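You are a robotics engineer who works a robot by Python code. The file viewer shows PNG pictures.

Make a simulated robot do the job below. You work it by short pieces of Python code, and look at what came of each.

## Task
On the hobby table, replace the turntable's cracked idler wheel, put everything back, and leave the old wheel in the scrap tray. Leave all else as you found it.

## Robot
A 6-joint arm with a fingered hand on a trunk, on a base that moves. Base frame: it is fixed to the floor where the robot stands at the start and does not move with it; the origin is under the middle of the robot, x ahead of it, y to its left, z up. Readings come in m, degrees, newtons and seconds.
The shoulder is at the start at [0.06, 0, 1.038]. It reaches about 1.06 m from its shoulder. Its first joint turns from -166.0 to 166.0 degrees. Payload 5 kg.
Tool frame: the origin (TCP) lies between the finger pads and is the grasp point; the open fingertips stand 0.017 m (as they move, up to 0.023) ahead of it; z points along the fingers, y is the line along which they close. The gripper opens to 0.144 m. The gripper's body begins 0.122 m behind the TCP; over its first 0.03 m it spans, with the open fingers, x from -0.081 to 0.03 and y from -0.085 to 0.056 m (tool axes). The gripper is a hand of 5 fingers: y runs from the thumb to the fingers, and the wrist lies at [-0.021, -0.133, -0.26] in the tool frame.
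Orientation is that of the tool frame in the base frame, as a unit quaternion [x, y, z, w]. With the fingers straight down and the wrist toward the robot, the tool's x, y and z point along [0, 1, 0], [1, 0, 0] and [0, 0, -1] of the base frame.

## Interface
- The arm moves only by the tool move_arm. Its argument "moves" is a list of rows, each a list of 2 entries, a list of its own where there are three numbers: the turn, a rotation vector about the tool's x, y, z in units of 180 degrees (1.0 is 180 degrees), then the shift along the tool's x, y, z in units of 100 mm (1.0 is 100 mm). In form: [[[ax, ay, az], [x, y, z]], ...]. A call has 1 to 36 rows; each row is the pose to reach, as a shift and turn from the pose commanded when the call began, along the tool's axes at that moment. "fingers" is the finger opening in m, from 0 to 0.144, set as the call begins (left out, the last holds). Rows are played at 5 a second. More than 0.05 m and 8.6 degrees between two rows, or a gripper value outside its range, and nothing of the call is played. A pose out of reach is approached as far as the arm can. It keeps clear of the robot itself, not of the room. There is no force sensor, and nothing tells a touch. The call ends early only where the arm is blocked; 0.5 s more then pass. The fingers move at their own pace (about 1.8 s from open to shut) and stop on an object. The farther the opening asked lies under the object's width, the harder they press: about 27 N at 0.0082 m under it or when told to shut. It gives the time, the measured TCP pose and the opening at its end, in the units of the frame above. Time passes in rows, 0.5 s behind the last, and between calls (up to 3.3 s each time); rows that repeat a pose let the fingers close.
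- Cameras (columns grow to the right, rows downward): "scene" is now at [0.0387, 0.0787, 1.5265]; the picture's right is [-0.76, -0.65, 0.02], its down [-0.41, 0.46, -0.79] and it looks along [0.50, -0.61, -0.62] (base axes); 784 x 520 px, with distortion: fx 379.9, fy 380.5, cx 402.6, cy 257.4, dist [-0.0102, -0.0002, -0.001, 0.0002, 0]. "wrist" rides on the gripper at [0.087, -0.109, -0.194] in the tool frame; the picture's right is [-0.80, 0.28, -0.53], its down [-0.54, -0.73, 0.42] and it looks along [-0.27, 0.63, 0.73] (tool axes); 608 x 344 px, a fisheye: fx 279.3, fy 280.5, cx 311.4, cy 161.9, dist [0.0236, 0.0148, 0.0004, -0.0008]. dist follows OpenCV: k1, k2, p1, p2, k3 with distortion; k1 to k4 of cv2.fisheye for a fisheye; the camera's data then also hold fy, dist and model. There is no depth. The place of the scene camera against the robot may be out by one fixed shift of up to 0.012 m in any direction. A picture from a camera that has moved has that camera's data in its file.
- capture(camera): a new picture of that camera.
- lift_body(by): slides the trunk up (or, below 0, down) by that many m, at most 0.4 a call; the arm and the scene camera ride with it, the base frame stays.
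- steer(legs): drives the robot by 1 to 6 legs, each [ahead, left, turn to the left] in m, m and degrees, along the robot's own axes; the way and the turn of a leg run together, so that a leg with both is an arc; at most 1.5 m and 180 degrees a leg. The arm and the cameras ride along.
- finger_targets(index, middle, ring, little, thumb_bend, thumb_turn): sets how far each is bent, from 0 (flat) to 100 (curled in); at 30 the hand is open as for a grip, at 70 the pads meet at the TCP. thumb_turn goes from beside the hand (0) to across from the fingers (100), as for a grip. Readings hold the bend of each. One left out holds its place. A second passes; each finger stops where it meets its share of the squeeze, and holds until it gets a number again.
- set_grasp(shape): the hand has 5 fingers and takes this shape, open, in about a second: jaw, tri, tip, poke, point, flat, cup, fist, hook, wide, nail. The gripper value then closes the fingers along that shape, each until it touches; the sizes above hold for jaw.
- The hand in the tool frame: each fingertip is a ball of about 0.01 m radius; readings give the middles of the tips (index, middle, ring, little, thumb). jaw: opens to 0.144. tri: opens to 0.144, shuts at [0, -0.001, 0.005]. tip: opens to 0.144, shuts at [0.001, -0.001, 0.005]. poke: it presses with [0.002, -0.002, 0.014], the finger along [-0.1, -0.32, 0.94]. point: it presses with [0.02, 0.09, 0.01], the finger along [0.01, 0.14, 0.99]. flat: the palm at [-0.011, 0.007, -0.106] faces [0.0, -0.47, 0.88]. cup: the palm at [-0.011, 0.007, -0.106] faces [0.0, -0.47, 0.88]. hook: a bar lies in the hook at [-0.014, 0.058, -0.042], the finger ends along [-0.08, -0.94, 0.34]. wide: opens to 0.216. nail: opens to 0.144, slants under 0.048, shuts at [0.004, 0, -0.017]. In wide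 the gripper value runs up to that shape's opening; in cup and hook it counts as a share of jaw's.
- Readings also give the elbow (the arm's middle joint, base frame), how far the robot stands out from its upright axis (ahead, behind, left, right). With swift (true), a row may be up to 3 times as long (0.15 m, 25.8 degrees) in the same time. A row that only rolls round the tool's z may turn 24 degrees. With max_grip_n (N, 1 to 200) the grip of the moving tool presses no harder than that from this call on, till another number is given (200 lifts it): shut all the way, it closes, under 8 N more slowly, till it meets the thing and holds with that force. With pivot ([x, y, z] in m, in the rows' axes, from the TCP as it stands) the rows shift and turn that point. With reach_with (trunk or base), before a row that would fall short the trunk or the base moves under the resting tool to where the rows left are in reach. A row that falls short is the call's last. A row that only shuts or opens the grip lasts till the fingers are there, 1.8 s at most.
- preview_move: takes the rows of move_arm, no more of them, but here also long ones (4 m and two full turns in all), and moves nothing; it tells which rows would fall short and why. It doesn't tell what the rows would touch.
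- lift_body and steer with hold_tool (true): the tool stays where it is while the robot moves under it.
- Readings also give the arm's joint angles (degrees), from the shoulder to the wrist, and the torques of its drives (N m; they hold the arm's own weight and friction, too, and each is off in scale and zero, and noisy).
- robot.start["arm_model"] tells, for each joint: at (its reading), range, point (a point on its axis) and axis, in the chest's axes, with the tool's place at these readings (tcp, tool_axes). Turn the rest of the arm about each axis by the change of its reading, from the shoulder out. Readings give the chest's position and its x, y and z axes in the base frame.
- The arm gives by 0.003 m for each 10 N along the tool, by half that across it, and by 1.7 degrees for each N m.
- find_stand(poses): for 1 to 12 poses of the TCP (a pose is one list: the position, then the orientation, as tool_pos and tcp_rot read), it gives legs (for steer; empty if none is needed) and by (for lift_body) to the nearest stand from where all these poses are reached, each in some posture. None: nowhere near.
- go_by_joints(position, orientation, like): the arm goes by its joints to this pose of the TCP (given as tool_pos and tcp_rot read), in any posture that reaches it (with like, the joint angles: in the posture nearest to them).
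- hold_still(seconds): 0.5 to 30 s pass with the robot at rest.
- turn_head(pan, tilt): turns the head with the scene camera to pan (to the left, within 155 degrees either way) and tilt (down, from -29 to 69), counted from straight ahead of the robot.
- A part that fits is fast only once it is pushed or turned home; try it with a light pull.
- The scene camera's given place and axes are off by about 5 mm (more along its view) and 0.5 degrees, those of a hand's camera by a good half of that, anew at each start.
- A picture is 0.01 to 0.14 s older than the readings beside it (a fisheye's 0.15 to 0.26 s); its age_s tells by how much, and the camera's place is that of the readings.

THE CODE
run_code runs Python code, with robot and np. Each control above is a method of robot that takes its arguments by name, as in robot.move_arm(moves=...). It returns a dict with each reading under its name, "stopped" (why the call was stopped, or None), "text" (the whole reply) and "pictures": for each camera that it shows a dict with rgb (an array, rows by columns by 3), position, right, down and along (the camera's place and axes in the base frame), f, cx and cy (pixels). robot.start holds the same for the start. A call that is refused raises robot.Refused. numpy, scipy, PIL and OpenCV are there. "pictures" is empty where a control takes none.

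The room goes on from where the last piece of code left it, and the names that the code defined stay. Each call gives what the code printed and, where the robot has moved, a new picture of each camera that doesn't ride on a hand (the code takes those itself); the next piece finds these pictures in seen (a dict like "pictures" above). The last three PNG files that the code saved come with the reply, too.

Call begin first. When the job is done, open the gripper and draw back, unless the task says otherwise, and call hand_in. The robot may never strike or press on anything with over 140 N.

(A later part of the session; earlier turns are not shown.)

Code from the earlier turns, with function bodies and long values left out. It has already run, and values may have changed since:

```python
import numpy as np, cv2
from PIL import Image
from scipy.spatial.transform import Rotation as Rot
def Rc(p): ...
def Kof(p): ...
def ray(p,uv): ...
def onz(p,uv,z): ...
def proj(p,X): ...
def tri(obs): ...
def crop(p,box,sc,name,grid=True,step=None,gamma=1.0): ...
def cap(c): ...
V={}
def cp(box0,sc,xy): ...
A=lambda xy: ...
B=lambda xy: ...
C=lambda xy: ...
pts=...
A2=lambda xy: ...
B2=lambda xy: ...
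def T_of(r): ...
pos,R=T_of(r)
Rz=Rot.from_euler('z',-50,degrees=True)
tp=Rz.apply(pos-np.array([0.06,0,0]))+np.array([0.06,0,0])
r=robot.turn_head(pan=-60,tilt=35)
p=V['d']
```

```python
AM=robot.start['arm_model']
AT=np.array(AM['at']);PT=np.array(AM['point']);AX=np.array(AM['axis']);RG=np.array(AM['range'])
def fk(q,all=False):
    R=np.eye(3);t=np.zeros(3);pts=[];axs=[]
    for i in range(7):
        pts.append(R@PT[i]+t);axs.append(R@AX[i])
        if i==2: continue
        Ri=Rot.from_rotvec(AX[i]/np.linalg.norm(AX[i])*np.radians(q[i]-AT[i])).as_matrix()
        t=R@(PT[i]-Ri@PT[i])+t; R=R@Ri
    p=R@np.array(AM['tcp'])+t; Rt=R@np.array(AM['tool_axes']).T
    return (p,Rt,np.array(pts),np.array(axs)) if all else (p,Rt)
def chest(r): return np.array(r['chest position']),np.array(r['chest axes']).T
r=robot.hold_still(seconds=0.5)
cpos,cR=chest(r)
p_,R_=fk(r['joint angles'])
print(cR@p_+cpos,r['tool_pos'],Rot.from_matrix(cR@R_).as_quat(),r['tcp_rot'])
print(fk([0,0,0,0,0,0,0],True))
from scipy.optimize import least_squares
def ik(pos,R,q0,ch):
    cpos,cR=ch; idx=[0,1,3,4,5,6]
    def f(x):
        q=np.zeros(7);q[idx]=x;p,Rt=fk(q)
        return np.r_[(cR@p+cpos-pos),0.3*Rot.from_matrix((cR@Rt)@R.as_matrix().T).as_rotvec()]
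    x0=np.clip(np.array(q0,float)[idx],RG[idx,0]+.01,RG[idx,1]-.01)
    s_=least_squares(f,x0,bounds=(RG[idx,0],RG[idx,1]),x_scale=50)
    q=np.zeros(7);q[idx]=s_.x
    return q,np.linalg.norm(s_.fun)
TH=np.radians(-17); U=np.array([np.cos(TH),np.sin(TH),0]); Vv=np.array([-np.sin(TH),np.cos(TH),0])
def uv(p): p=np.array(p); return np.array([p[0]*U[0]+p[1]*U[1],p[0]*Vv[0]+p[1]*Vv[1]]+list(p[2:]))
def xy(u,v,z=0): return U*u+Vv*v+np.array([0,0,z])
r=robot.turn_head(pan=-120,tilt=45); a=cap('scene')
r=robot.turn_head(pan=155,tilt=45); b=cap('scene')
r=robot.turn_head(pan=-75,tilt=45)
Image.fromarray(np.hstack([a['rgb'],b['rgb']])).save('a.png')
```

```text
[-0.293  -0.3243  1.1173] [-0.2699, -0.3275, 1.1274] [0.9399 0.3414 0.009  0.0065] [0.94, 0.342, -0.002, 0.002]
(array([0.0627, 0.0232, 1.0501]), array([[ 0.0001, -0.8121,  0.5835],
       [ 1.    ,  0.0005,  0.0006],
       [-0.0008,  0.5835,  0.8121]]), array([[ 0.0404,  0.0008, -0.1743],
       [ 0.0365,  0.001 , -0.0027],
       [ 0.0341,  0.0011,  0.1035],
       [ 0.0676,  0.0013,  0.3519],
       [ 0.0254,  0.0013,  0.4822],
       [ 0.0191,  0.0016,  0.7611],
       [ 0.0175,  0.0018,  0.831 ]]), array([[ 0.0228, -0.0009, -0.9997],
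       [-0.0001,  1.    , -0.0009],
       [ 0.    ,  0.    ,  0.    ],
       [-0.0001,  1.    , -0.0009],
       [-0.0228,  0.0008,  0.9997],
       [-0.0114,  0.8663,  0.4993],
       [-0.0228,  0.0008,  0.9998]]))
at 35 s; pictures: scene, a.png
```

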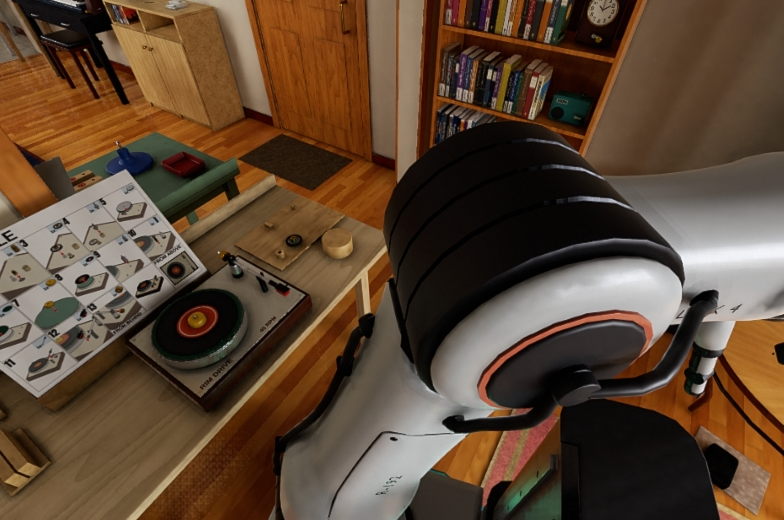

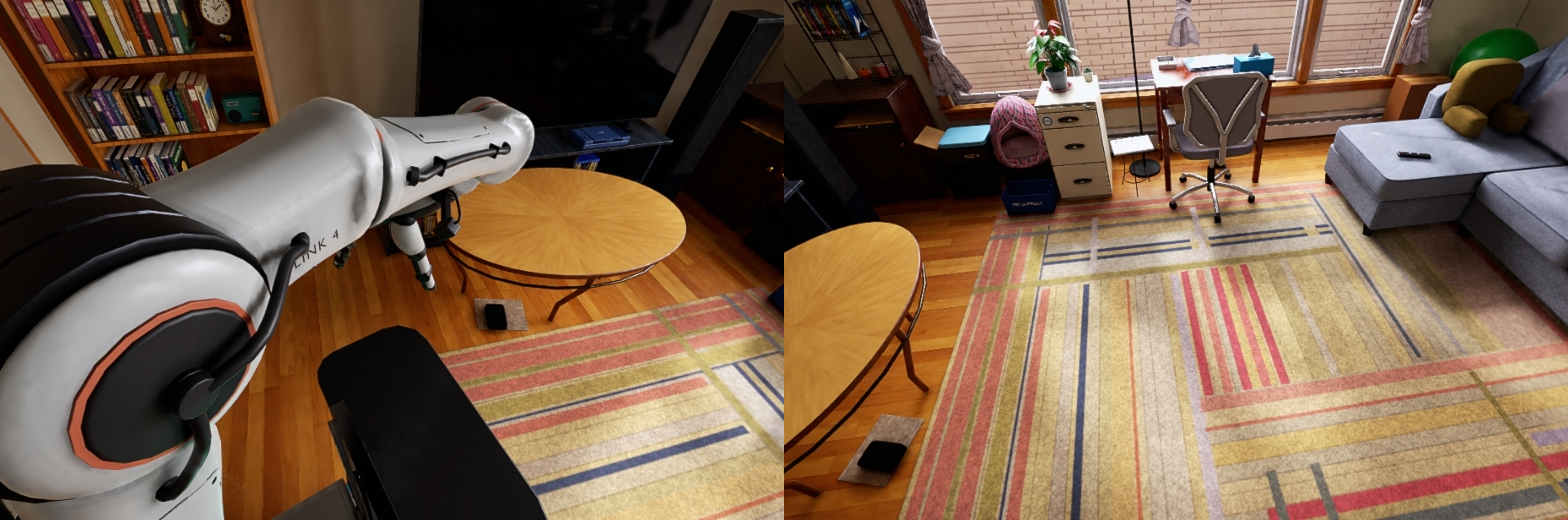

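```python
c0,R0=chest(robot.start)
off=np.array([0.0005,-0.0003,1.0415])
PT=np.array(AM['point'])@R0.T+c0-off; AX=np.array(AM['axis'])@R0.T
TCP0=R0@np.array(AM['tcp'])+c0-off; TAX0=R0@np.array(AM['tool_axes']).T
def fk(q,all=False):
    R=np.eye(3);t=np.zeros(3);pts=[];axs=[]
    for i in range(7):
        pts.append(R@PT[i]+t);axs.append(R@AX[i])
        if i==2: continue
        Ri=Rot.from_rotvec(AX[i]/np.linalg.norm(AX[i])*np.radians(q[i]-AT[i])).as_matrix()
        t=R@(PT[i]-Ri@PT[i])+t; R=R@Ri
    p=R@TCP0+t; Rt=R@TAX0
    return (p,Rt,np.array(pts),np.array(axs)) if all else (p,Rt)
for rr in (robot.start,r):
    cpos,cR=chest(rr);p_,R_=fk(rr['joint angles'])
    print(cR@p_+cpos,rr['tool_pos'],Rot.from_matrix(cR@R_).as_quat(),rr['tcp_rot'])
for k in 'abcd': print(k,V[k]['position'],V[k]['right'],V[k]['along'])
for k,uv_ in [('leg',(463,293)),('leg2',(551,320)),('pad',(475,298)),('pad',(478,330)),('rug',(440,355))]: print(k,uv(onz(a,uv_,0)))
print(uv(onz(a,(443,238),0.45)))
```

```text
[ 0.0983 -0.4641  1.0125] [0.0966, -0.4636, 1.0173] [ 0.7076  0.7066 -0.0001  0.0012] [0.708, 0.707, 0.0, 0.001]
[-0.2693 -0.3257  1.1234] [-0.2699, -0.3275, 1.1274] [ 0.9396  0.3422 -0.0015  0.0021] [0.94, 0.342, -0.002, 0.002]
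a [0.0453 0.1046 1.5054] [-0.5731 -0.8194  0.0123] [ 0.5082 -0.3672 -0.779 ]
b [0.0483 0.1045 1.6346] [-0.5732 -0.8193  0.0124] [ 0.5081 -0.3672 -0.7791]
c [0.0581 0.1043 1.3612] [-0.4988 -0.8667  0.0106] [ 0.6967 -0.4082 -0.5899]
d [0.0259 0.0678 1.638 ] [-0.8661 -0.4995  0.0187] [ 0.3966 -0.7095 -0.5825]
leg [-0.7578 -1.2065  0.    ]
leg2 [-1.152 -0.932  0.   ]
pad [-0.8109 -1.1583  0.    ]
pad [-0.7505 -0.9552  0.    ]
rug [-0.517  -0.8577  0.    ]
[-0.5929 -1.1947  0.45  ]
at 35 s; pictures: none, as the robot has not moved
```

```python
PT[:,2]+=0.0045; TCP0[2]+=0.0045
def base(r): 
    x,y,h=r['robot x, y, heading']; return x,y,h
def goto(u,v,hd,r0=None,**kw):
    r0=r0 or robot.hold_still(seconds=0.5)
    x,y,h=base(r0); t=xy(u,v); d=np.array([t[0]-x,t[1]-y]); a=np.radians(h)
    loc=[np.cos(a)*d[0]+np.sin(a)*d[1],-np.sin(a)*d[0]+np.cos(a)*d[1]]
    dh=((hd-17-h)+180)%360-180
    legs=[]
    n=int(np.ceil(np.linalg.norm(loc)/1.4))
    if np.linalg.norm(loc)>0.003: legs+=[[float(loc[0]/n),float(loc[1]/n),0]]*n
    if abs(dh)>0.3: legs+=[[0,0,float(dh)]]
    r=robot.steer(legs=legs,**kw)
    x,y,h=base(r); print('base uv',uv([x,y]),h+17,r['stopped'],r['stands out'],r['chest axes'][2])
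    return r
r=goto(0,0,0)
r=goto(0.03,-0.55,0)
r=robot.turn_head(pan=0,tilt=45); V['e']=cap('scene')
Image.fromarray(V['e']['rgb']).save('a.png')
r=goto(0.03,-1.16,0)
r=robot.turn_head(pan=10,tilt=42); V['f']=cap('scene')
```

```text
base uv [-0.0005  0.0024] 0.3999999999999986 None [0.325, 0.434, 0.319, 0.441] [0.0207, -0.0065, 0.9998]
base uv [ 0.0354 -0.5642] 0.6999999999999993 None [0.325, 0.433, 0.319, 0.44] [0.0208, -0.0066, 0.9998]
base uv [ 0.0278 -1.1549] -0.3999999999999986 None [0.319, 0.437, 0.319, 0.439] [-0.0015, 0.0004, 1.0]
at 48 s; pictures: scene, a.png
```

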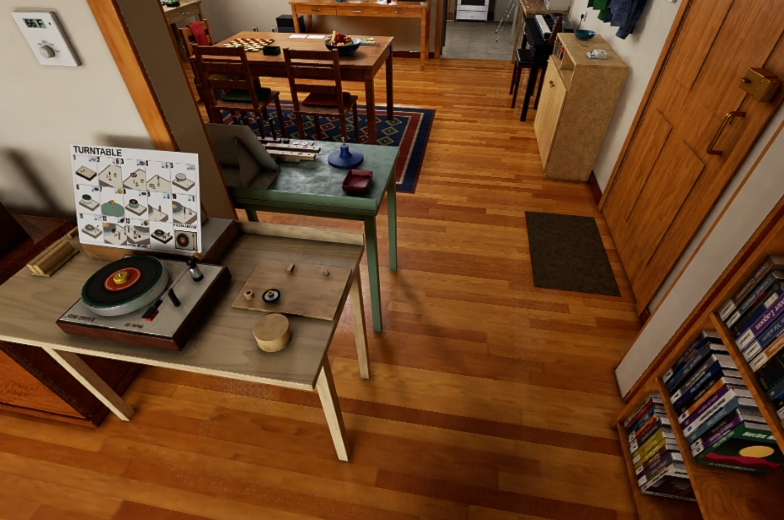

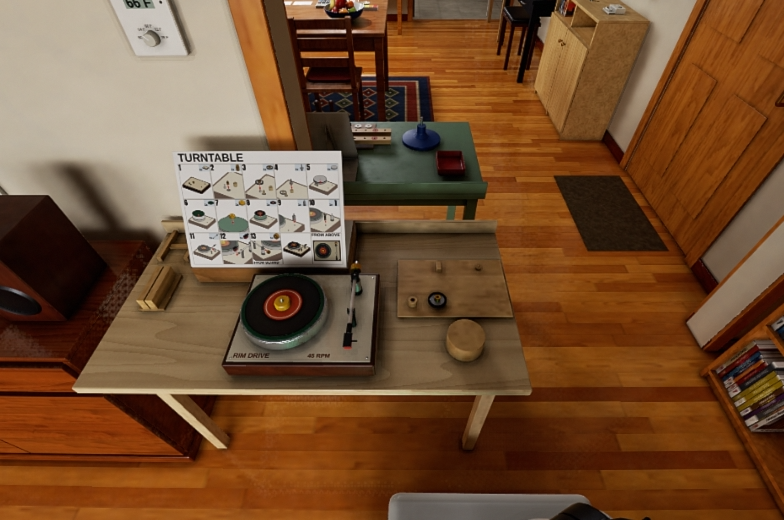

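```python
p=V['f']
for k,uv_,z in [('leg',(345,461),0),('leg',(366,378),0),('gleg',(378,331),0),('gleg',(394,270),0),('mat',(534,288),0),('mat',(526,212),0),('jamb',(616,372),0),('shelf',(617,425),0),('rugc',(413,193),0),('FR',(314,386),0.78)]:
    print(k,uv(onz(p,uv_,z)))
r=goto(0.7,-1.16,0)
r=robot.turn_head(pan=85,tilt=55); V['g']=cap('scene')
Image.fromarray(V['g']['rgb']).save('a.png')
r=goto(2.15,-1.14,0)
r=robot.turn_head(pan=130,tilt=38); V['h']=cap('scene')
```

```text
leg [ 0.5957 -0.6591  0.    ]
leg [ 0.9699 -0.6543  0.    ]
gleg [ 1.2474 -0.6512  0.    ]
gleg [ 1.7168 -0.6486 -0.    ]
mat [ 1.7048 -1.4876  0.    ]
mat [ 2.487 -1.495  0.   ]
jamb [ 1.2005 -1.8301 -0.    ]
shelf [ 0.931  -1.7727  0.    ]
rugc [ 2.602  -0.6345  0.    ]
FR [ 0.4892 -0.6949  0.78  ]
base uv [ 0.7009 -1.1619] 0.3000000000000007 None [0.319, 0.437, 0.319, 0.44] [-0.0015, 0.0, 1.0]
base uv [ 2.162  -1.1329] 0.3000000000000007 None [0.319, 0.436, 0.319, 0.439] [-0.0014, 0.0001, 1.0]
at 64 s; pictures: scene, a.png
```

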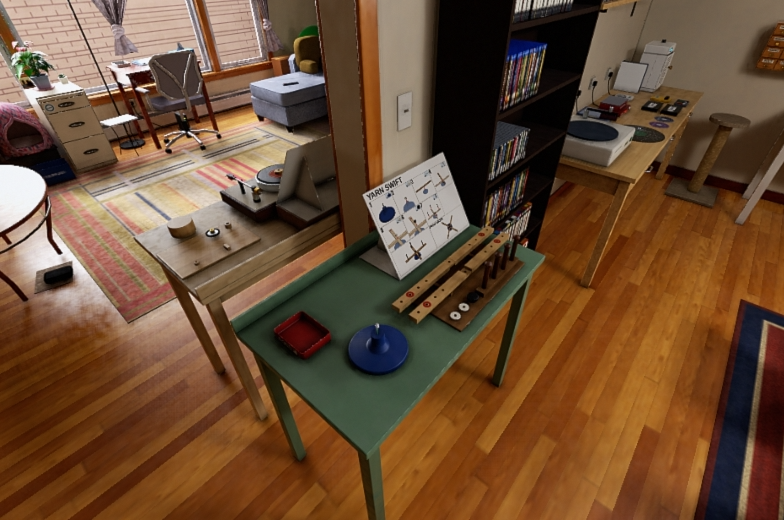

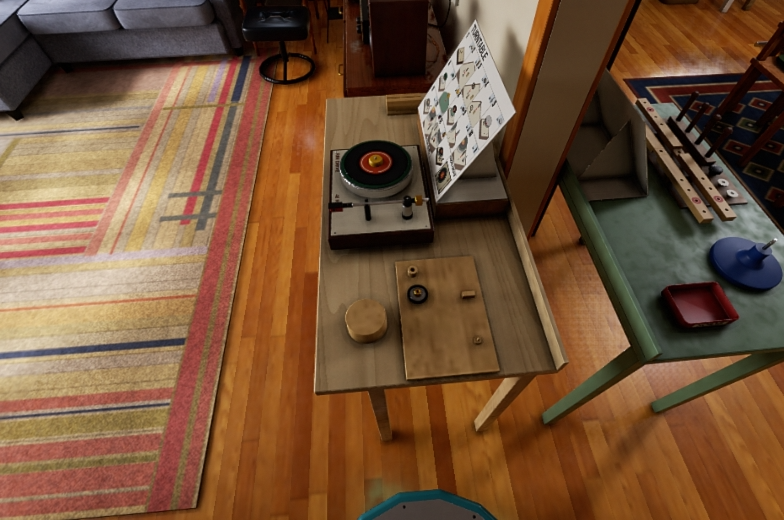

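```python
crop(V['h'],(255,285,365,375),9,'a.png')
crop(V['g'],(645,260,755,345),9,'b.png')
crop(V['h'],(540,20,784,220),5,'c.png')
```

```text
at 64 s; pictures: a.png, b.png, c.png
```

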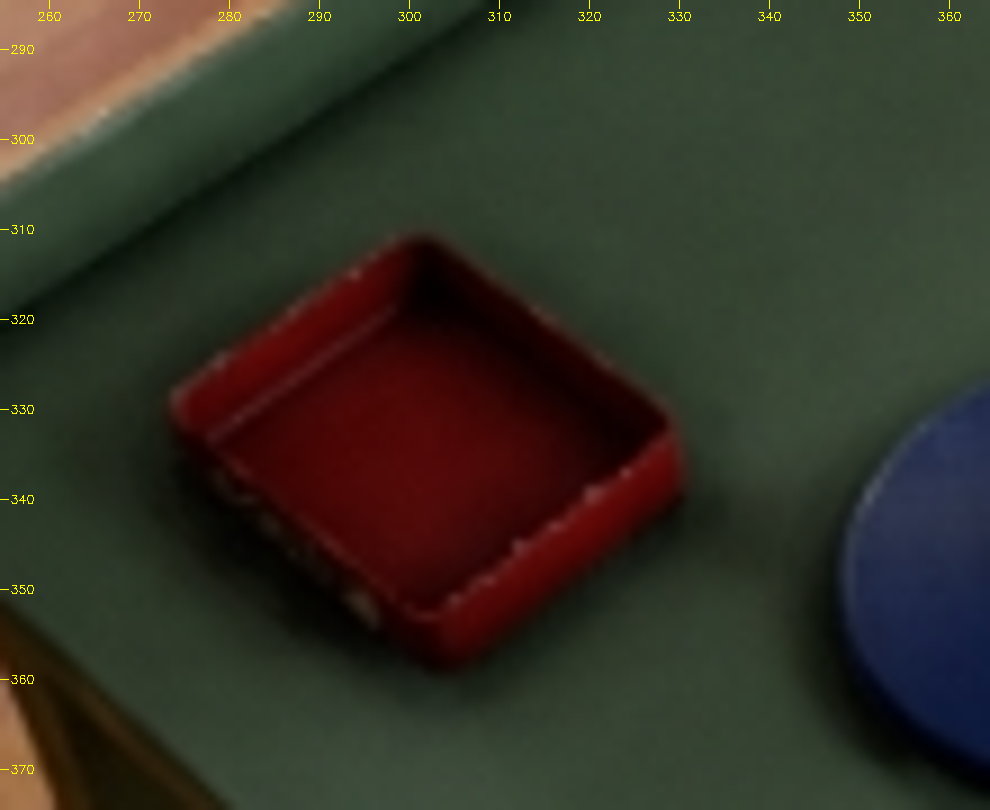

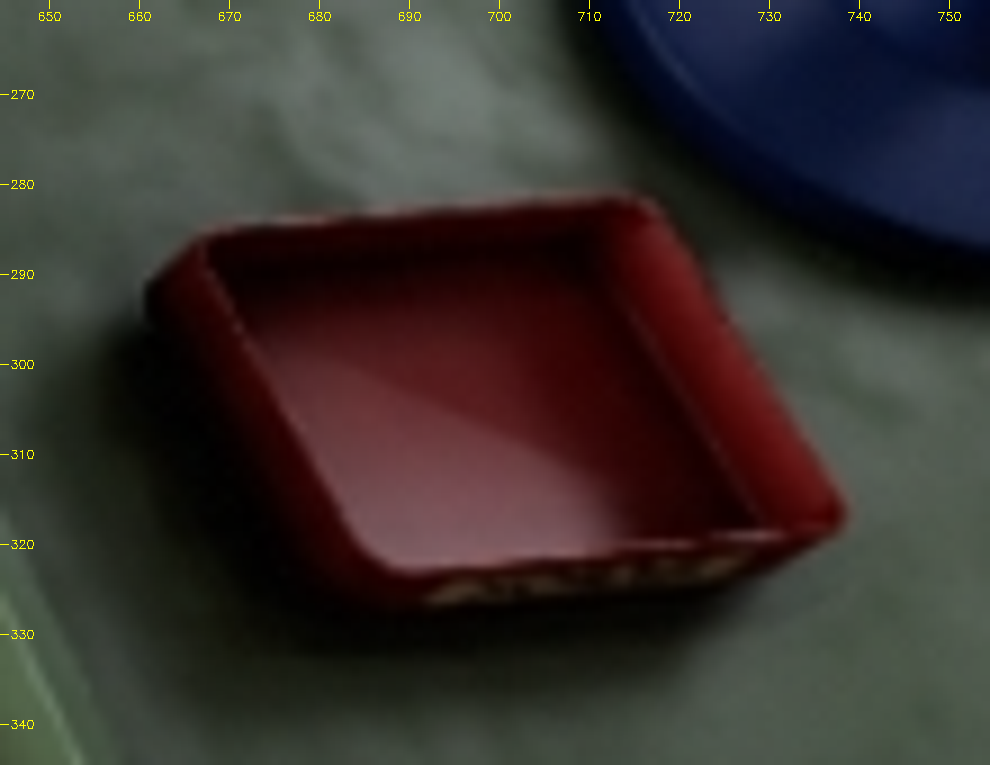

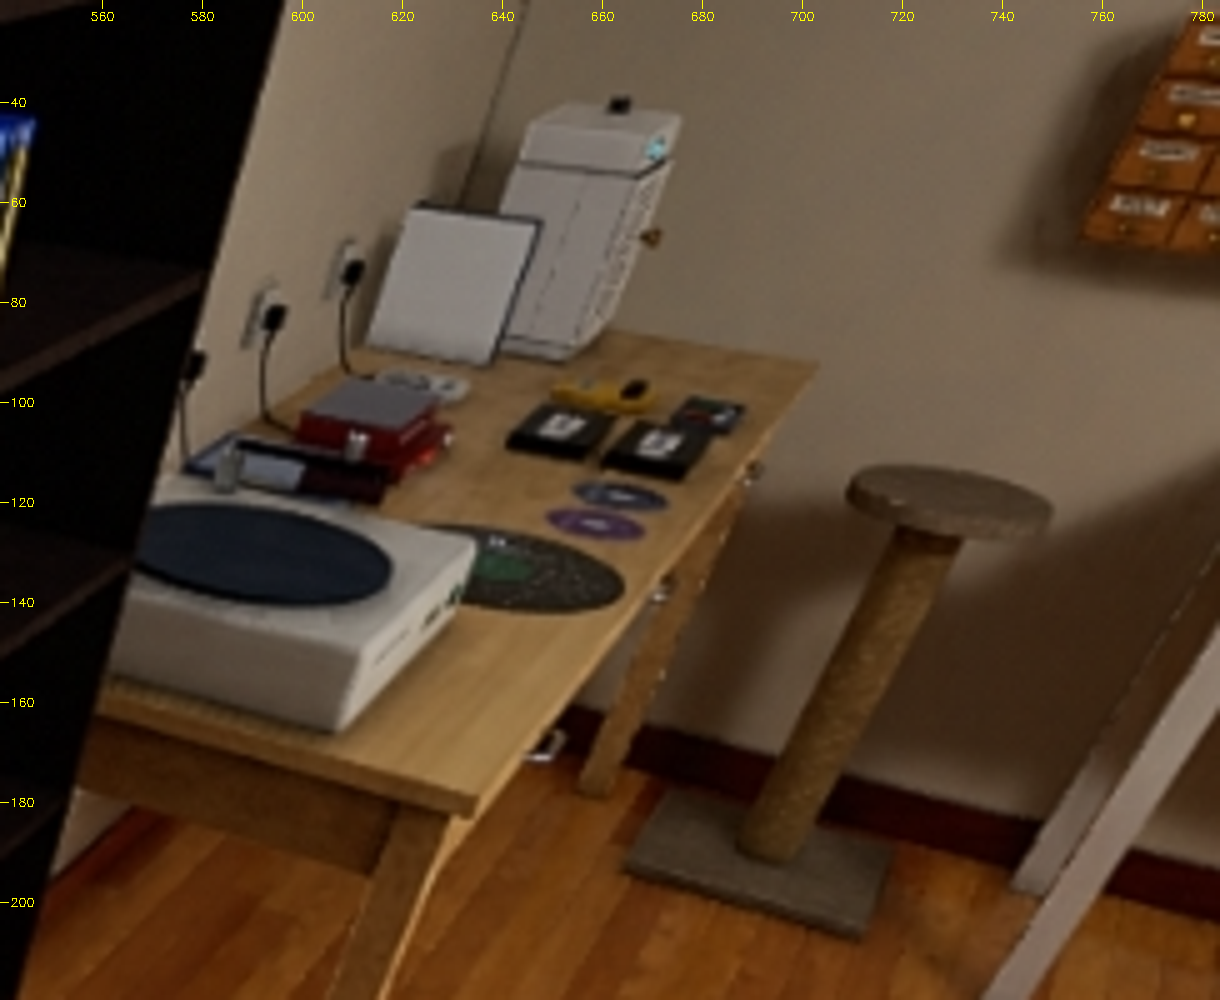

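```python
r=goto(1.40,-1.16,0)
r=robot.lift_body(by=-0.4)
r=robot.lift_body(by=-0.1)
r=robot.turn_head(pan=90,tilt=35); V['i']=cap('scene')
r=goto(0.72,-1.16,0)
r=robot.turn_head(pan=80,tilt=35); V['j']=cap('scene')
Image.fromarray(V['i']['rgb']).save('a.png')
crop(V['j'],(220,140,520,400),4,'b.png')
```

```text
base uv [ 1.3991 -1.1581] -0.1999999999999993 None [0.319, 0.437, 0.319, 0.439] [-0.0017, 0.0003, 1.0]
base uv [ 0.7252 -1.1534] -1.1999999999999993 None [0.319, 0.435, 0.319, 0.439] [-0.0014, 0.0001, 1.0]
at 80 s; pictures: scene, a.png, b.png
```

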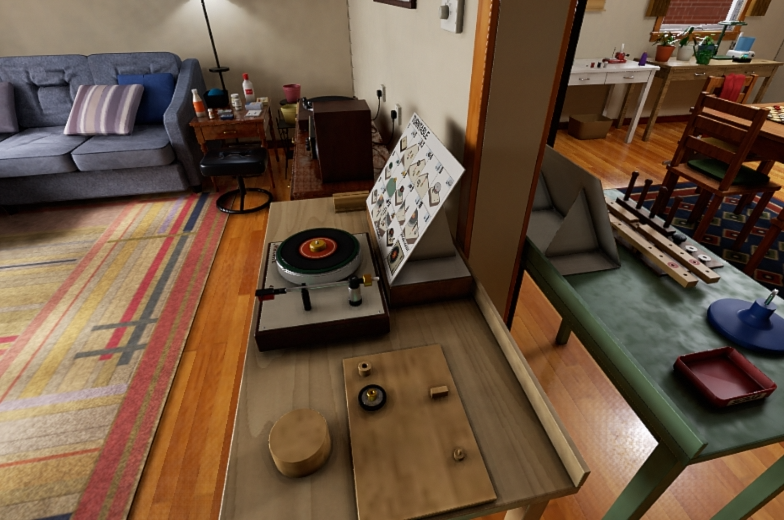

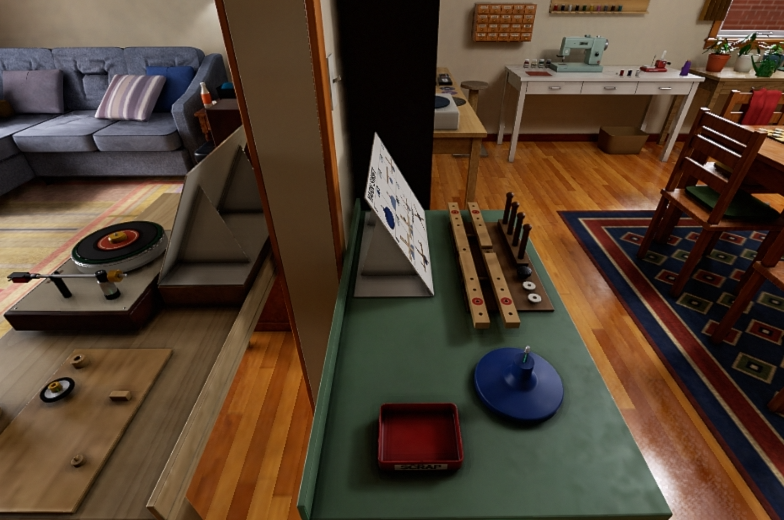

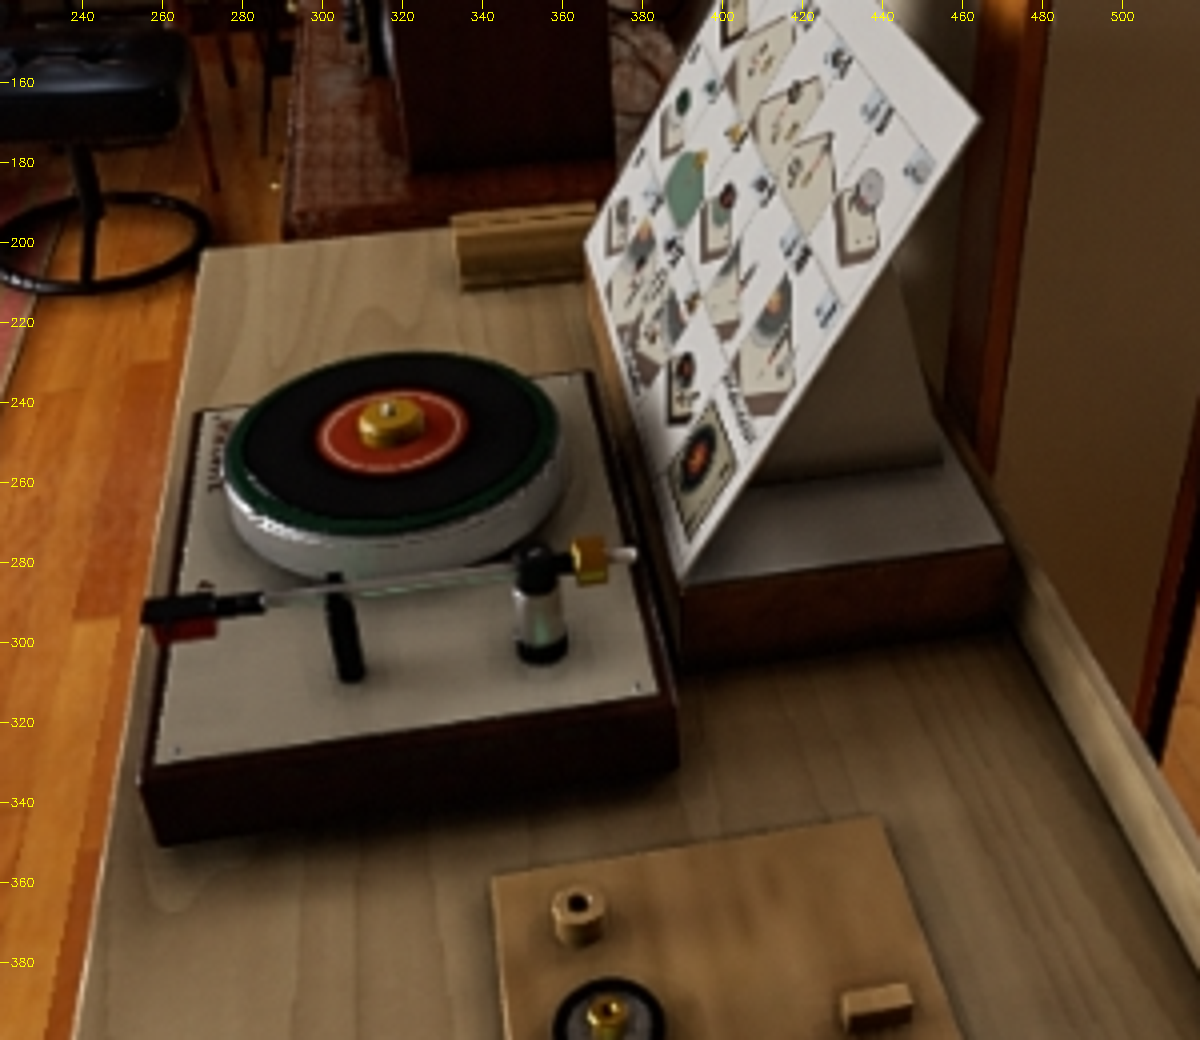

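```python
r=robot.lift_body(by=0.3)
r=goto(0.08,-1.16,0)
r=goto(0.10,-0.25,0)
r=robot.turn_head(pan=0,tilt=45); V['k']=cap('scene')
Image.fromarray(V['k']['rgb']).save('a.png')
r=robot.lift_body(by=-0.33)
r=robot.turn_head(pan=0,tilt=25); V['l']=cap('scene')
print(r['text'])
```

```text
base uv [ 0.0754 -1.1612] 0.10000000000000142 None [0.319, 0.436, 0.319, 0.439] [-0.0017, 0.0, 1.0]
base uv [ 0.1056 -0.2357] -0.3999999999999986 None [0.323, 0.433, 0.32, 0.438] [0.0157, -0.002, 0.9999]
time_s: 100.3
tool_pos: [-0.3221, -0.4795, 0.9258]
tcp_rot: [0.981, 0.196, -0.002, 0.004]
width: 0.1442
shape: jaw
bend: [30.0, 30.0, 30.0, 30.0, 30.0, 97.0]
fingertips: [[0.0086, 0.0822, 0.0045], [-0.0154, 0.0817, 0.0052], [-0.0389, 0.0824, -0.0001], [-0.0613, 0.0796, -0.0266], [0.0, -0.0826, 0.0033]]
joint angles: [152.4, 11.8, 0.0, 98.9, 7.4, 97.7, -141.8]
joint torques: [-0.28, -22.99, -1.94, -13.07, 2.12, 2.02, -0.22]
elbow: [-0.0175, -0.2892, 1.2815]
trunk travel left (down, up): [-0.353, 0.237]
robot x, y, heading: [0.0321, -0.2563, -17.4]
stands out: [0.323, 0.433, 0.32, 0.437]
chest position: [0.0479, -0.255, 0.9478]
chest axes: [[0.9542, -0.2988, -0.0155], [0.2988, 0.9543, -0.0031], [0.0157, -0.0017, 0.9999]]
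head pan, tilt: [0.0, 25.0]
at 100 s; pictures: scene, a.png
```

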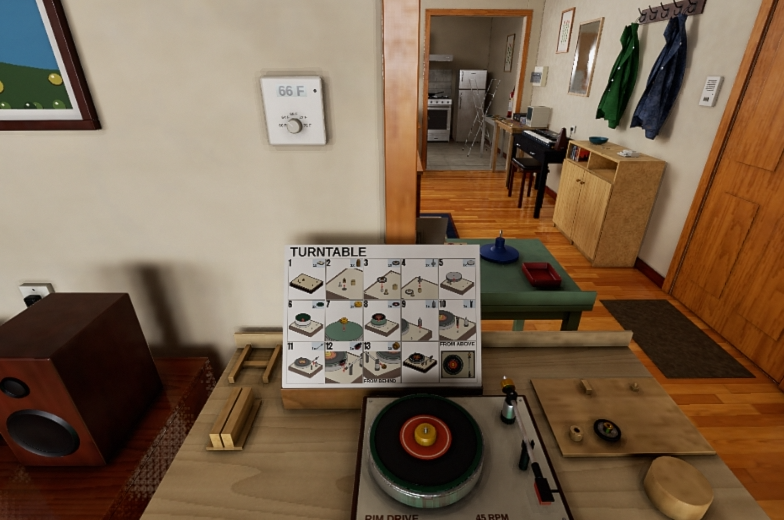

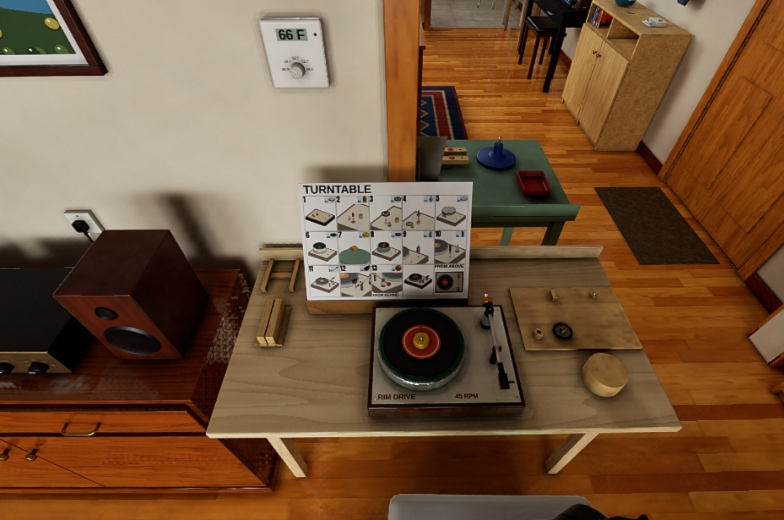

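```python
print(uv(onz(V['g'],(215,400),0)),uv(onz(V['g'],(250,150),0)))
r=robot.lift_body(by=0.1)
r=goto(0.165,-0.25,0)
r=robot.turn_head(pan=0,tilt=52); V['m']=cap('scene')
print(r['text'])
p=V['m']
c=proj(p,xy(0.648,-0.127,0.87)); print(c)
crop(p,(int(c[0])-90,int(c[1])-80,int(c[0])+170,int(c[1])+130),5,'a.png')
crop(V['j'],(265,215,375,300),12,'b.png')
```

```text
[-0.0834 -0.4505  0.    ] [-0.1687  1.1177  0.    ]
base uv [ 0.1635 -0.2464] 0.0 None [0.319, 0.436, 0.319, 0.439] [-0.0015, 0.0, 1.0]
time_s: 105.2
tool_pos: [-0.2699, -0.515, 1.0229]
tcp_rot: [0.98, 0.2, 0.0, 0.004]
width: 0.1442
shape: jaw
bend: [30.0, 30.0, 30.0, 30.0, 30.0, 97.0]
fingertips: [[0.0086, 0.0822, 0.0045], [-0.0154, 0.0817, 0.0052], [-0.0389, 0.0824, -0.0001], [-0.0613, 0.0796, -0.0266], [0.0, -0.0826, 0.0033]]
joint angles: [151.7, 8.8, 0.0, 100.8, 7.4, 97.3, -140.9]
joint torques: [-0.77, -21.98, -1.91, -13.36, 2.14, 2.02, -0.2]
elbow: [0.0521, -0.3199, 1.3858]
trunk travel left (down, up): [-0.45, 0.14]
robot x, y, heading: [0.0842, -0.2834, -17.0]
stands out: [0.319, 0.436, 0.319, 0.439]
chest position: [0.0839, -0.2844, 1.0408]
chest axes: [[0.9567, -0.2912, 0.0015], [0.2912, 0.9567, 0.0003], [-0.0015, 0.0001, 1.0]]
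head pan, tilt: [0.0, 51.9]
[420.248  271.3733]
at 105 s; pictures: scene, a.png, b.png
```

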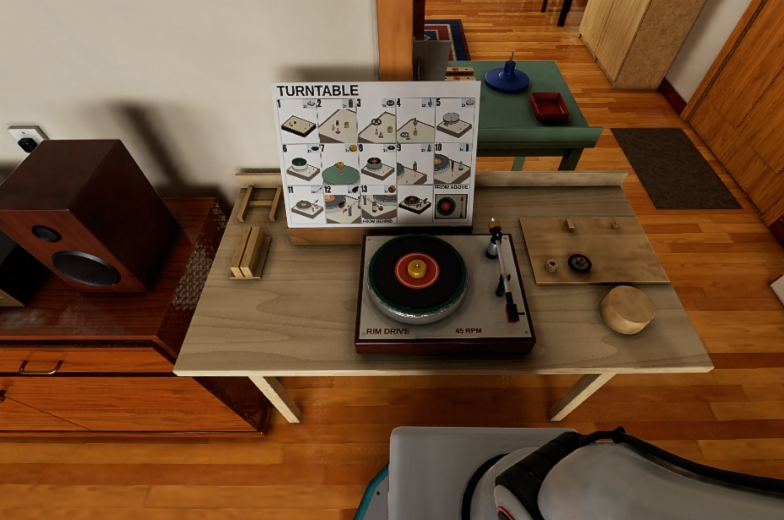

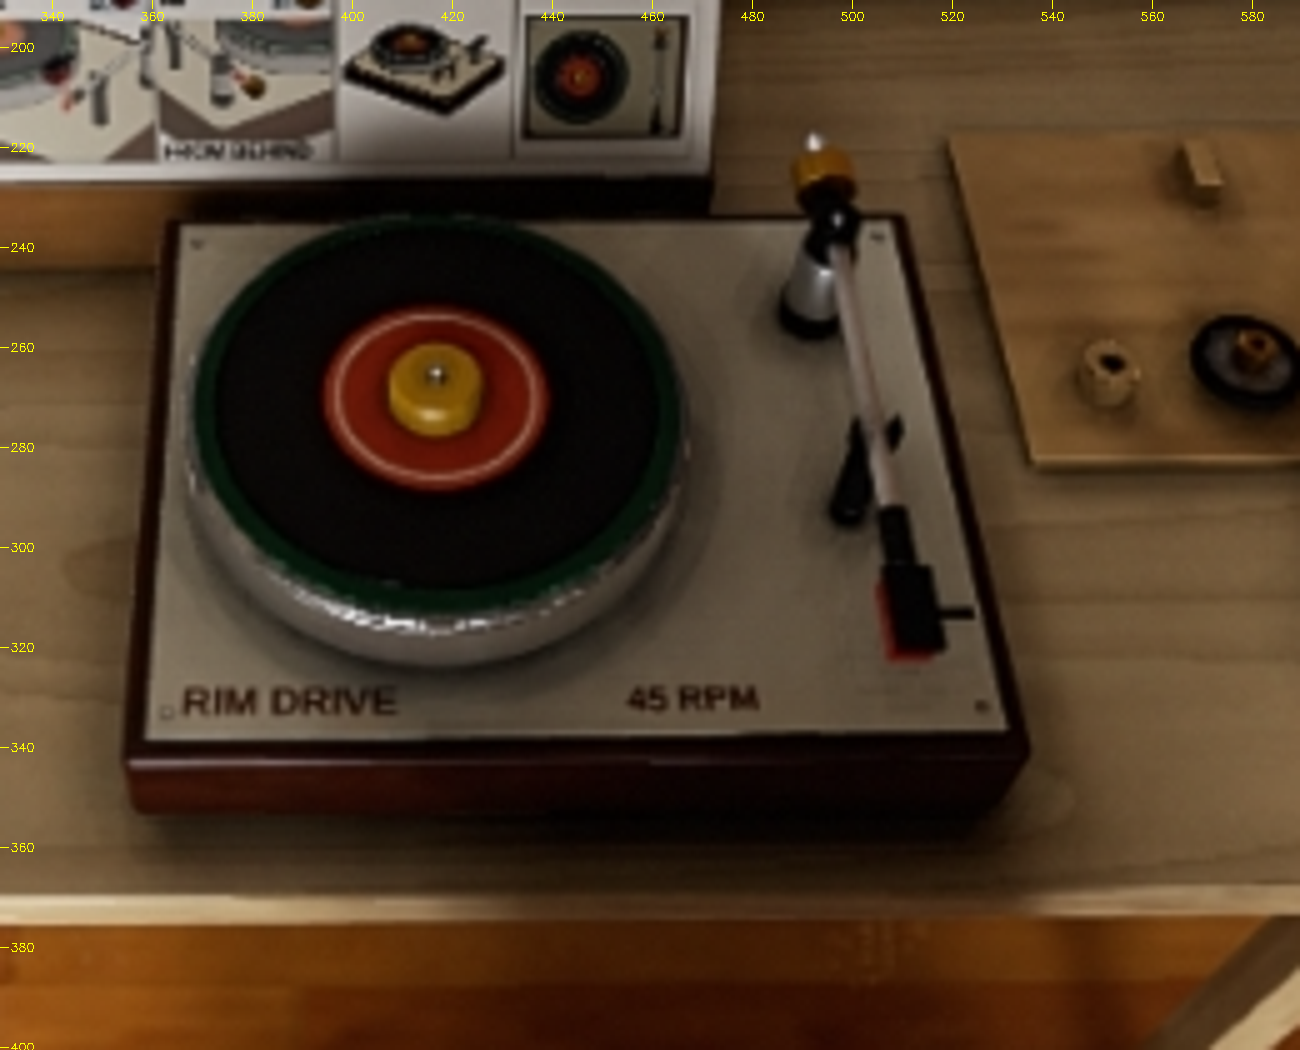

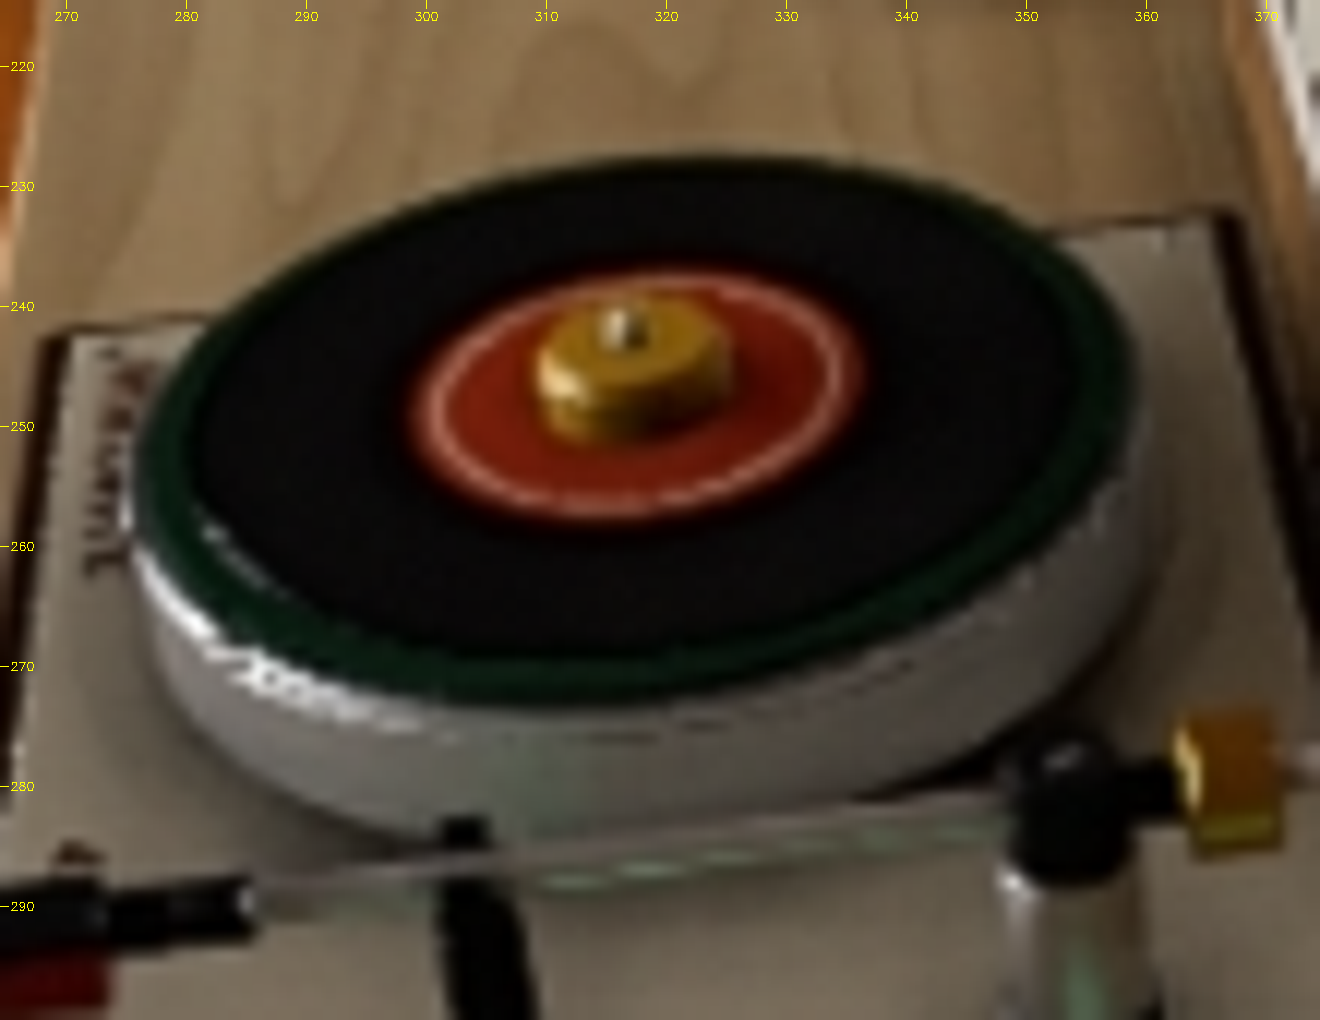

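```python
M=lambda xy_:cp((330,191),5,xy_); J=lambda xy_:cp((265,215),12,xy_); J4=lambda xy_:cp((220,140),4,xy_)
for k,a,b in [('spindle',M((436,372)),J((622,315))),('deckFL',M((145,738)),J((75,338))),('deckBL',M((181,225)),J((1212,217))),('deckFR',M((1006,728)),J4((155,765))),('deckBR',M((891,221)),J4((658,694))),
  ('cwtip',M((813,140)),J4((634,553))),('hub',M((1258,345)),J4((608,1010))),('sock',M((1110,362)),J4((578,903))),('boardFL',M((1032,458)),J4((493,879))),('boardBL',M((948,135)),J4((880,818))),('sheetBR',M((713,174)),J4((683,582)))]:
    X,e=tri([(V['m'],a),(V['j'],b)]); print(k,uv(X),e)
def circ(c,r,z,n=180):
    a=np.linspace(0,2*np.pi,n); return np.c_[c[0]+r*np.cos(a),c[1]+r*np.sin(a),np.full(n,z)]
def overlay(p,box,sc,curves,name=None,gamma=1.0):
    im=crop(p,box,sc,None,gamma=gamma)
    for i,cv in enumerate(curves):
        q=np.atleast_2d(proj(p,cv)); q=(q-np.array(box[:2])+.5)*sc
        col=[(0,255,255),(255,0,255),(255,255,0),(0,255,0),(255,128,0),(80,80,255)][i%6]
        for x,y in q: cv2.circle(im,(int(round(x)),int(round(y))),1 if len(q)>5 else 3,col,-1)
    if name: Image.fromarray(im).save(name)
    return im
def fitcirc(P):
    A_=np.c_[2*P[:,:2],np.ones(len(P))]; s_=np.linalg.lstsq(A_,(P[:,:2]**2).sum(1),rcond=None)[0]
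    return s_[:2],np.sqrt(s_[2]+s_[0]**2+s_[1]**2)
for z in (0.86,0.865,0.87,0.875):
  for nm,p,pts_ in [('m label',V['m'],[M(x) for x in [(323,398),(549,398),(436,305),(436,491)]]),('j label',V['j'],[J(x) for x in [(411,415),(866,375),(670,268),(600,527)]]),
                 ('m rec',V['m'],[M(x) for x in [(215,410),(659,410),(436,230),(436,590)]])]:
    c,r_=fitcirc(onz(p,pts_,z)); print(z,nm,uv(c),r_)
```

```text
spindle [ 0.6329 -0.1168  0.9171] [[-0.6, -1.6], [-0.9, 1.0]]
deckFL [ 0.508  -0.0074  0.8578] [[-0.8, -1.9], [-1.1, 1.0]]
deckBL [ 0.7596 -0.0059  0.8588] [[-0.4, -1.2], [-0.6, 0.9]]
deckFR [ 0.511  -0.3284  0.8573] [[-0.8, -1.1], [-1.0, 0.8]]
deckBR [ 0.7607 -0.3278  0.859 ] [[-0.3, -0.7], [-0.6, 0.7]]
cwtip [ 0.7569 -0.2814  0.9156] [[-0.3, -0.8], [-0.6, 0.7]]
hub [ 0.7119 -0.4902  0.8312] [[-0.6, -0.9], [-1.0, 1.0]]
sock [ 0.7064 -0.4245  0.8249] [[-0.4, -0.7], [-0.7, 0.7]]
boardFL [ 0.6674 -0.3862  0.8059] [[-0.4, -0.7], [-0.7, 0.7]]
boardBL [ 0.8655 -0.3859  0.8068] [[-0.3, -0.7], [-0.6, 0.7]]
sheetBR [ 0.7864 -0.2488  0.8643] [[-0.5, -1.3], [-0.9, 1.1]]
0.86 m label [ 0.6603 -0.1202] 0.04787217100276686
0.86 j label [ 0.6324 -0.052 ] 0.04930287525408911
0.86 m rec [ 0.659  -0.1205] 0.09294159855350942
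0.865 m label [ 0.6567 -0.12  ] 0.047499856715921204
0.865 j label [ 0.633  -0.0598] 0.048847379362972856
0.865 m rec [ 0.6553 -0.1203] 0.09221876764237757
0.87 m label [ 0.653  -0.1198] 0.047127542429075894
0.87 j label [ 0.6335 -0.0676] 0.04839188347186009
0.87 m rec [ 0.6517 -0.12  ] 0.09149593673124726
0.875 m label [ 0.6493 -0.1195] 0.04675522814222692
0.875 j label [ 0.634  -0.0755] 0.047936387580746705
0.875 m rec [ 0.648  -0.1198] 0.09077310582011423
at 105 s; pictures: none, as the robot has not moved
```

```python
r=robot.lift_body(by=0.12)
Z0=[[0,0,0],[0,0,0]]
def info(r): print('t',r['time_s'],'uv',uv(r['tool_pos']),'w',r['width'],'bend',r['bend'],'stop',r['stopped'],'q',r['joint angles'])
r=robot.set_grasp(shape='wide'); print(r['width'],r['bend'],r['fingertips'])
for w in (0.216,0.205,0.195,0.18,0.16,0.144):
    r=robot.move_arm(moves=[Z0]*3,fingers=w); print(w,r['width'],r['bend'],r['fingertips'])
r=robot.move_arm(moves=[Z0]*3,fingers=0.216)
print(r.keys(), r['pictures'].keys())
def Rdown(yaw):  # tool y direction at yaw (deg) from +u, z down
    a=np.radians(yaw); y=U*np.cos(a)+Vv*np.sin(a); z=np.array([0,0,-1.]); return Rot.from_matrix(np.stack([np.cross(y,z),y,z],1))
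ch=chest(r)
for yaw in (-90,-60,-30,0,30,60,90):
  for (u_,v_,z_) in [(0.635,-0.117,0.87),(0.635,-0.117,1.0),(0.6,0.15,0.82),(0.71,-0.49,0.82)]:
    best=[]
    for q0 in ([0,20,0,100,0,60,0],[0,20,0,100,30,100,-100],[0,20,0,100,-30,100,100],[0,20,0,100,0,100,-170],[0,20,0,100,0,100,170]):
        q,e=ik(xy(u_,v_,z_),Rdown(yaw),q0,ch)
        if e<1e-3 and not any(np.abs(q-b).max()<2 for b in best): best.append(q)
    print(yaw,(u_,v_,z_),[np.round(b).astype(int).tolist() for b in best])
```

```text
0.2135 [14.0, 17.0, 14.0, 4.0, 0.0, 100.0] [[0.0091, 0.116, -0.0238], [-0.0164, 0.1129, -0.0195], [-0.0387, 0.1149, -0.0251], [-0.0625, 0.1048, -0.0475], [-0.0007, -0.1193, -0.0222]]
0.216 0.2156 [14.0, 15.0, 12.0, 0.0, 0.0, 100.0] [[0.0086, 0.1168, -0.025], [-0.0166, 0.1182, -0.0243], [-0.039, 0.1198, -0.0282], [-0.066, 0.1123, -0.0569], [-0.0004, -0.1198, -0.023]]
0.205 0.2045 [17.0, 18.0, 15.0, 3.0, 0.0, 100.0] [[0.0088, 0.1118, -0.019], [-0.0166, 0.1128, -0.0176], [-0.0387, 0.1124, -0.0234], [-0.0638, 0.1067, -0.0488], [-0.0002, -0.1132, -0.0192]]
0.195 0.1948 [20.0, 20.0, 18.0, 9.0, 0.0, 100.0] [[0.008, 0.1061, -0.0143], [-0.0161, 0.1084, -0.0123], [-0.0386, 0.1084, -0.0184], [-0.0624, 0.101, -0.0422], [-0.0004, -0.1079, -0.0123]]
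0.18 0.1797 [23.0, 23.0, 22.0, 13.0, 0.0, 100.0] [[0.0075, 0.1002, -0.0074], [-0.0161, 0.1, -0.0068], [-0.0387, 0.1, -0.0118], [-0.0617, 0.0971, -0.0397], [0.0, -0.099, -0.0091]]
0.16 0.1591 [28.0, 27.0, 26.0, 23.0, 38.0, 97.0] [[0.0076, 0.0905, 0.0003], [-0.0167, 0.0899, 0.0013], [-0.0389, 0.0915, -0.0037], [-0.0607, 0.0883, -0.0319], [-0.0004, -0.0907, -0.001]]
0.144 0.1372 [30.0, 30.0, 30.0, 31.0, 34.0, 97.0] [[0.0094, 0.0821, 0.0033], [-0.016, 0.0814, 0.0048], [-0.0389, 0.0829, -0.0007], [-0.0617, 0.0802, -0.0268], [0.0002, -0.0811, 0.0039]]
dict_keys(['stopped', 'text', 'time_s', 'tool_pos', 'tcp_rot', 'width', 'shape', 'bend', 'fingertips', 'joint angles', 'joint torques', 'elbow', "joints allow a turn about the tool's z of", 'trunk travel left (down, up)', 'robot x, y, heading', 'stands out', 'chest position', 'chest axes', 'head pan, tilt', 'pictures']) dict_keys([])
-90 (0.635, -0.117, 0.87) [[-34, 30, 0, 116, -55, 73, 128]]
-90 (0.635, -0.117, 1.0) [[-34, 15, 0, 115, -58, 90, 112]]
-90 (0.6, 0.15, 0.82) [[-56, 55, 0, 78, -49, 95, 127]]
-90 (0.71, -0.49, 0.82) [[13, 37, 0, 114, -78, 47, 121], [13, 37, 0, 114, 127, -47, -35]]
-60 (0.635, -0.117, 0.87) [[-36, 23, 0, 129, -69, 56, 125], [-36, 23, 0, 129, 141, -56, -25]]
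-60 (0.635, -0.117, 1.0) [[-36, 6, 0, 127, -63, 71, 103]]
-60 (0.6, 0.15, 0.82) [[-60, 48, 0, 93, -57, 77, 121]]
-60 (0.71, -0.49, 0.82) [[19, 32, 0, 124, -110, 28, 132], [19, 32, 0, 124, 84, -28, -34]]
-30 (0.635, -0.117, 0.87) [[-32, 16, 0, 140, -93, 38, 129], [-32, 16, 0, 140, 106, -37, -32]]
-30 (0.635, -0.117, 1.0) [[-32, -4, 0, 138, -67, 47, 91]]
-30 (0.6, 0.15, 0.82) [[-61, 40, 0, 107, -69, 56, 119], [-61, 40, 0, 107, 141, -56, -31]]
-30 (0.71, -0.49, 0.82) [[28, 31, 0, 126, 8, -17, 2]]
0 (0.635, -0.117, 0.87) [[-21, 12, 0, 146, -142, 22, 150], [-21, 12, 0, 146, 49, -22, -19]]
0 (0.635, -0.117, 1.0) [[-21, -10, 0, 144, -54, 19, 60]]
0 (0.6, 0.15, 0.82) [[-57, 34, 0, 120, -92, 35, 124], [-57, 34, 0, 120, 106, -35, -38]]
0 (0.71, -0.49, 0.82) [[37, 34, 0, 121, 98, 25, -142], [37, 34, 0, 121, -70, -25, 50]]
30 (0.635, -0.117, 0.87) [[-8, 13, 0, 145, 129, 21, -159], [-8, 13, 0, 145, -40, -21, 32]]
30 (0.635, -0.117, 1.0) [[-8, -8, 0, 142, 45, 20, -71]]
30 (0.6, 0.15, 0.82) [[-49, 31, 0, 126, 47, -19, -21], [-49, 31, 0, 126, -142, 19, 149]]
30 (0.71, -0.49, 0.82) [[41, 39, 0, 109, 55, 44, -139], [41, 39, 0, 109, -102, -44, 65]]
60 (0.635, -0.117, 0.87) [[-1, 19, 0, 136, 73, 37, -144]]
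60 (0.635, -0.117, 1.0) [[-1, 0, 0, 134, 43, 46, -113]]
60 (0.6, 0.15, 0.82) [[-39, 32, 0, 124, -43, -19, 35], [-39, 32, 0, 124, 127, 19, -154]]
60 (0.71, -0.49, 0.82) [[40, 47, 0, 94, 27, 66, -150]]
90 (0.635, -0.117, 0.87) [[1, 26, 0, 123, 41, 55, -150]]
90 (0.635, -0.117, 1.0) [[0, 10, 0, 122, 26, 68, -137]]
90 (0.6, 0.15, 0.82) [[-33, 37, 0, 114, 70, 36, -137]]
90 (0.71, -0.49, 0.82) [[37, 54, 0, 80, 5, 86, -168]]
at 120 s; pictures: scene
```

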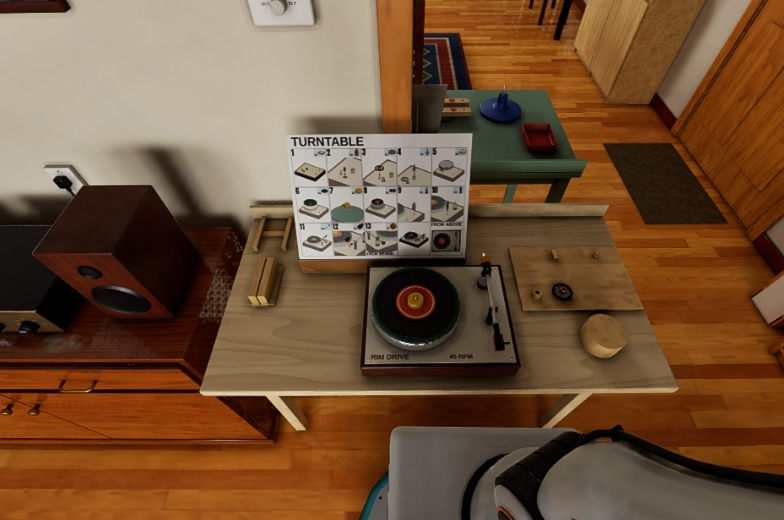

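```python
def gj(pos,R,like=None):
    kw={} if like is None else {'like':[float(x) for x in like]}
    r=robot.go_by_joints(position=[float(x) for x in pos],orientation=R.as_quat().tolist(),**kw); info(r); return r
ch=chest(r)
def allik(pos,R,ch,n=25):
    out=[];rs=np.random.RandomState(0)
    for i in range(n):
        q0=[0,10,0,100,rs.uniform(-160,160),rs.uniform(-140,140),rs.uniform(-170,170)]
        q,e=ik(pos,R,q0,ch)
        if e<1e-3 and not any(np.abs(q-b).max()<2 for b in out): out.append(q)
    return [np.round(b).astype(int).tolist() for b in out]
Rv=Rot.from_rotvec(Vv*np.radians(30))*Rdown(90)
print(uv(Rv.apply([0,0,1])))
print(allik(xy(0.55,-0.14,1.32),Rv,ch))
# waypoint at right side
pw=xy(0.25,-0.72,1.2); print(allik(pw,Rdown(0),ch))
pw2=xy(0.55,-0.45,1.22); print(allik(pw2,Rdown(60),ch))
```

```text
[-0.5    0.    -0.866]
[[3, 4, 0, 88, -23, 151, -138], [3, 4, 0, 88, -78, -151, 168]]
[[102, 9, 0, 92, 2, 107, -140], [102, 9, 0, 92, -110, -107, 107]]
[[50, -3, 0, 104, -3, 114, -150], [50, -3, 0, 103, -108, -114, 106]]
at 120 s; pictures: none, as the robot has not moved
```

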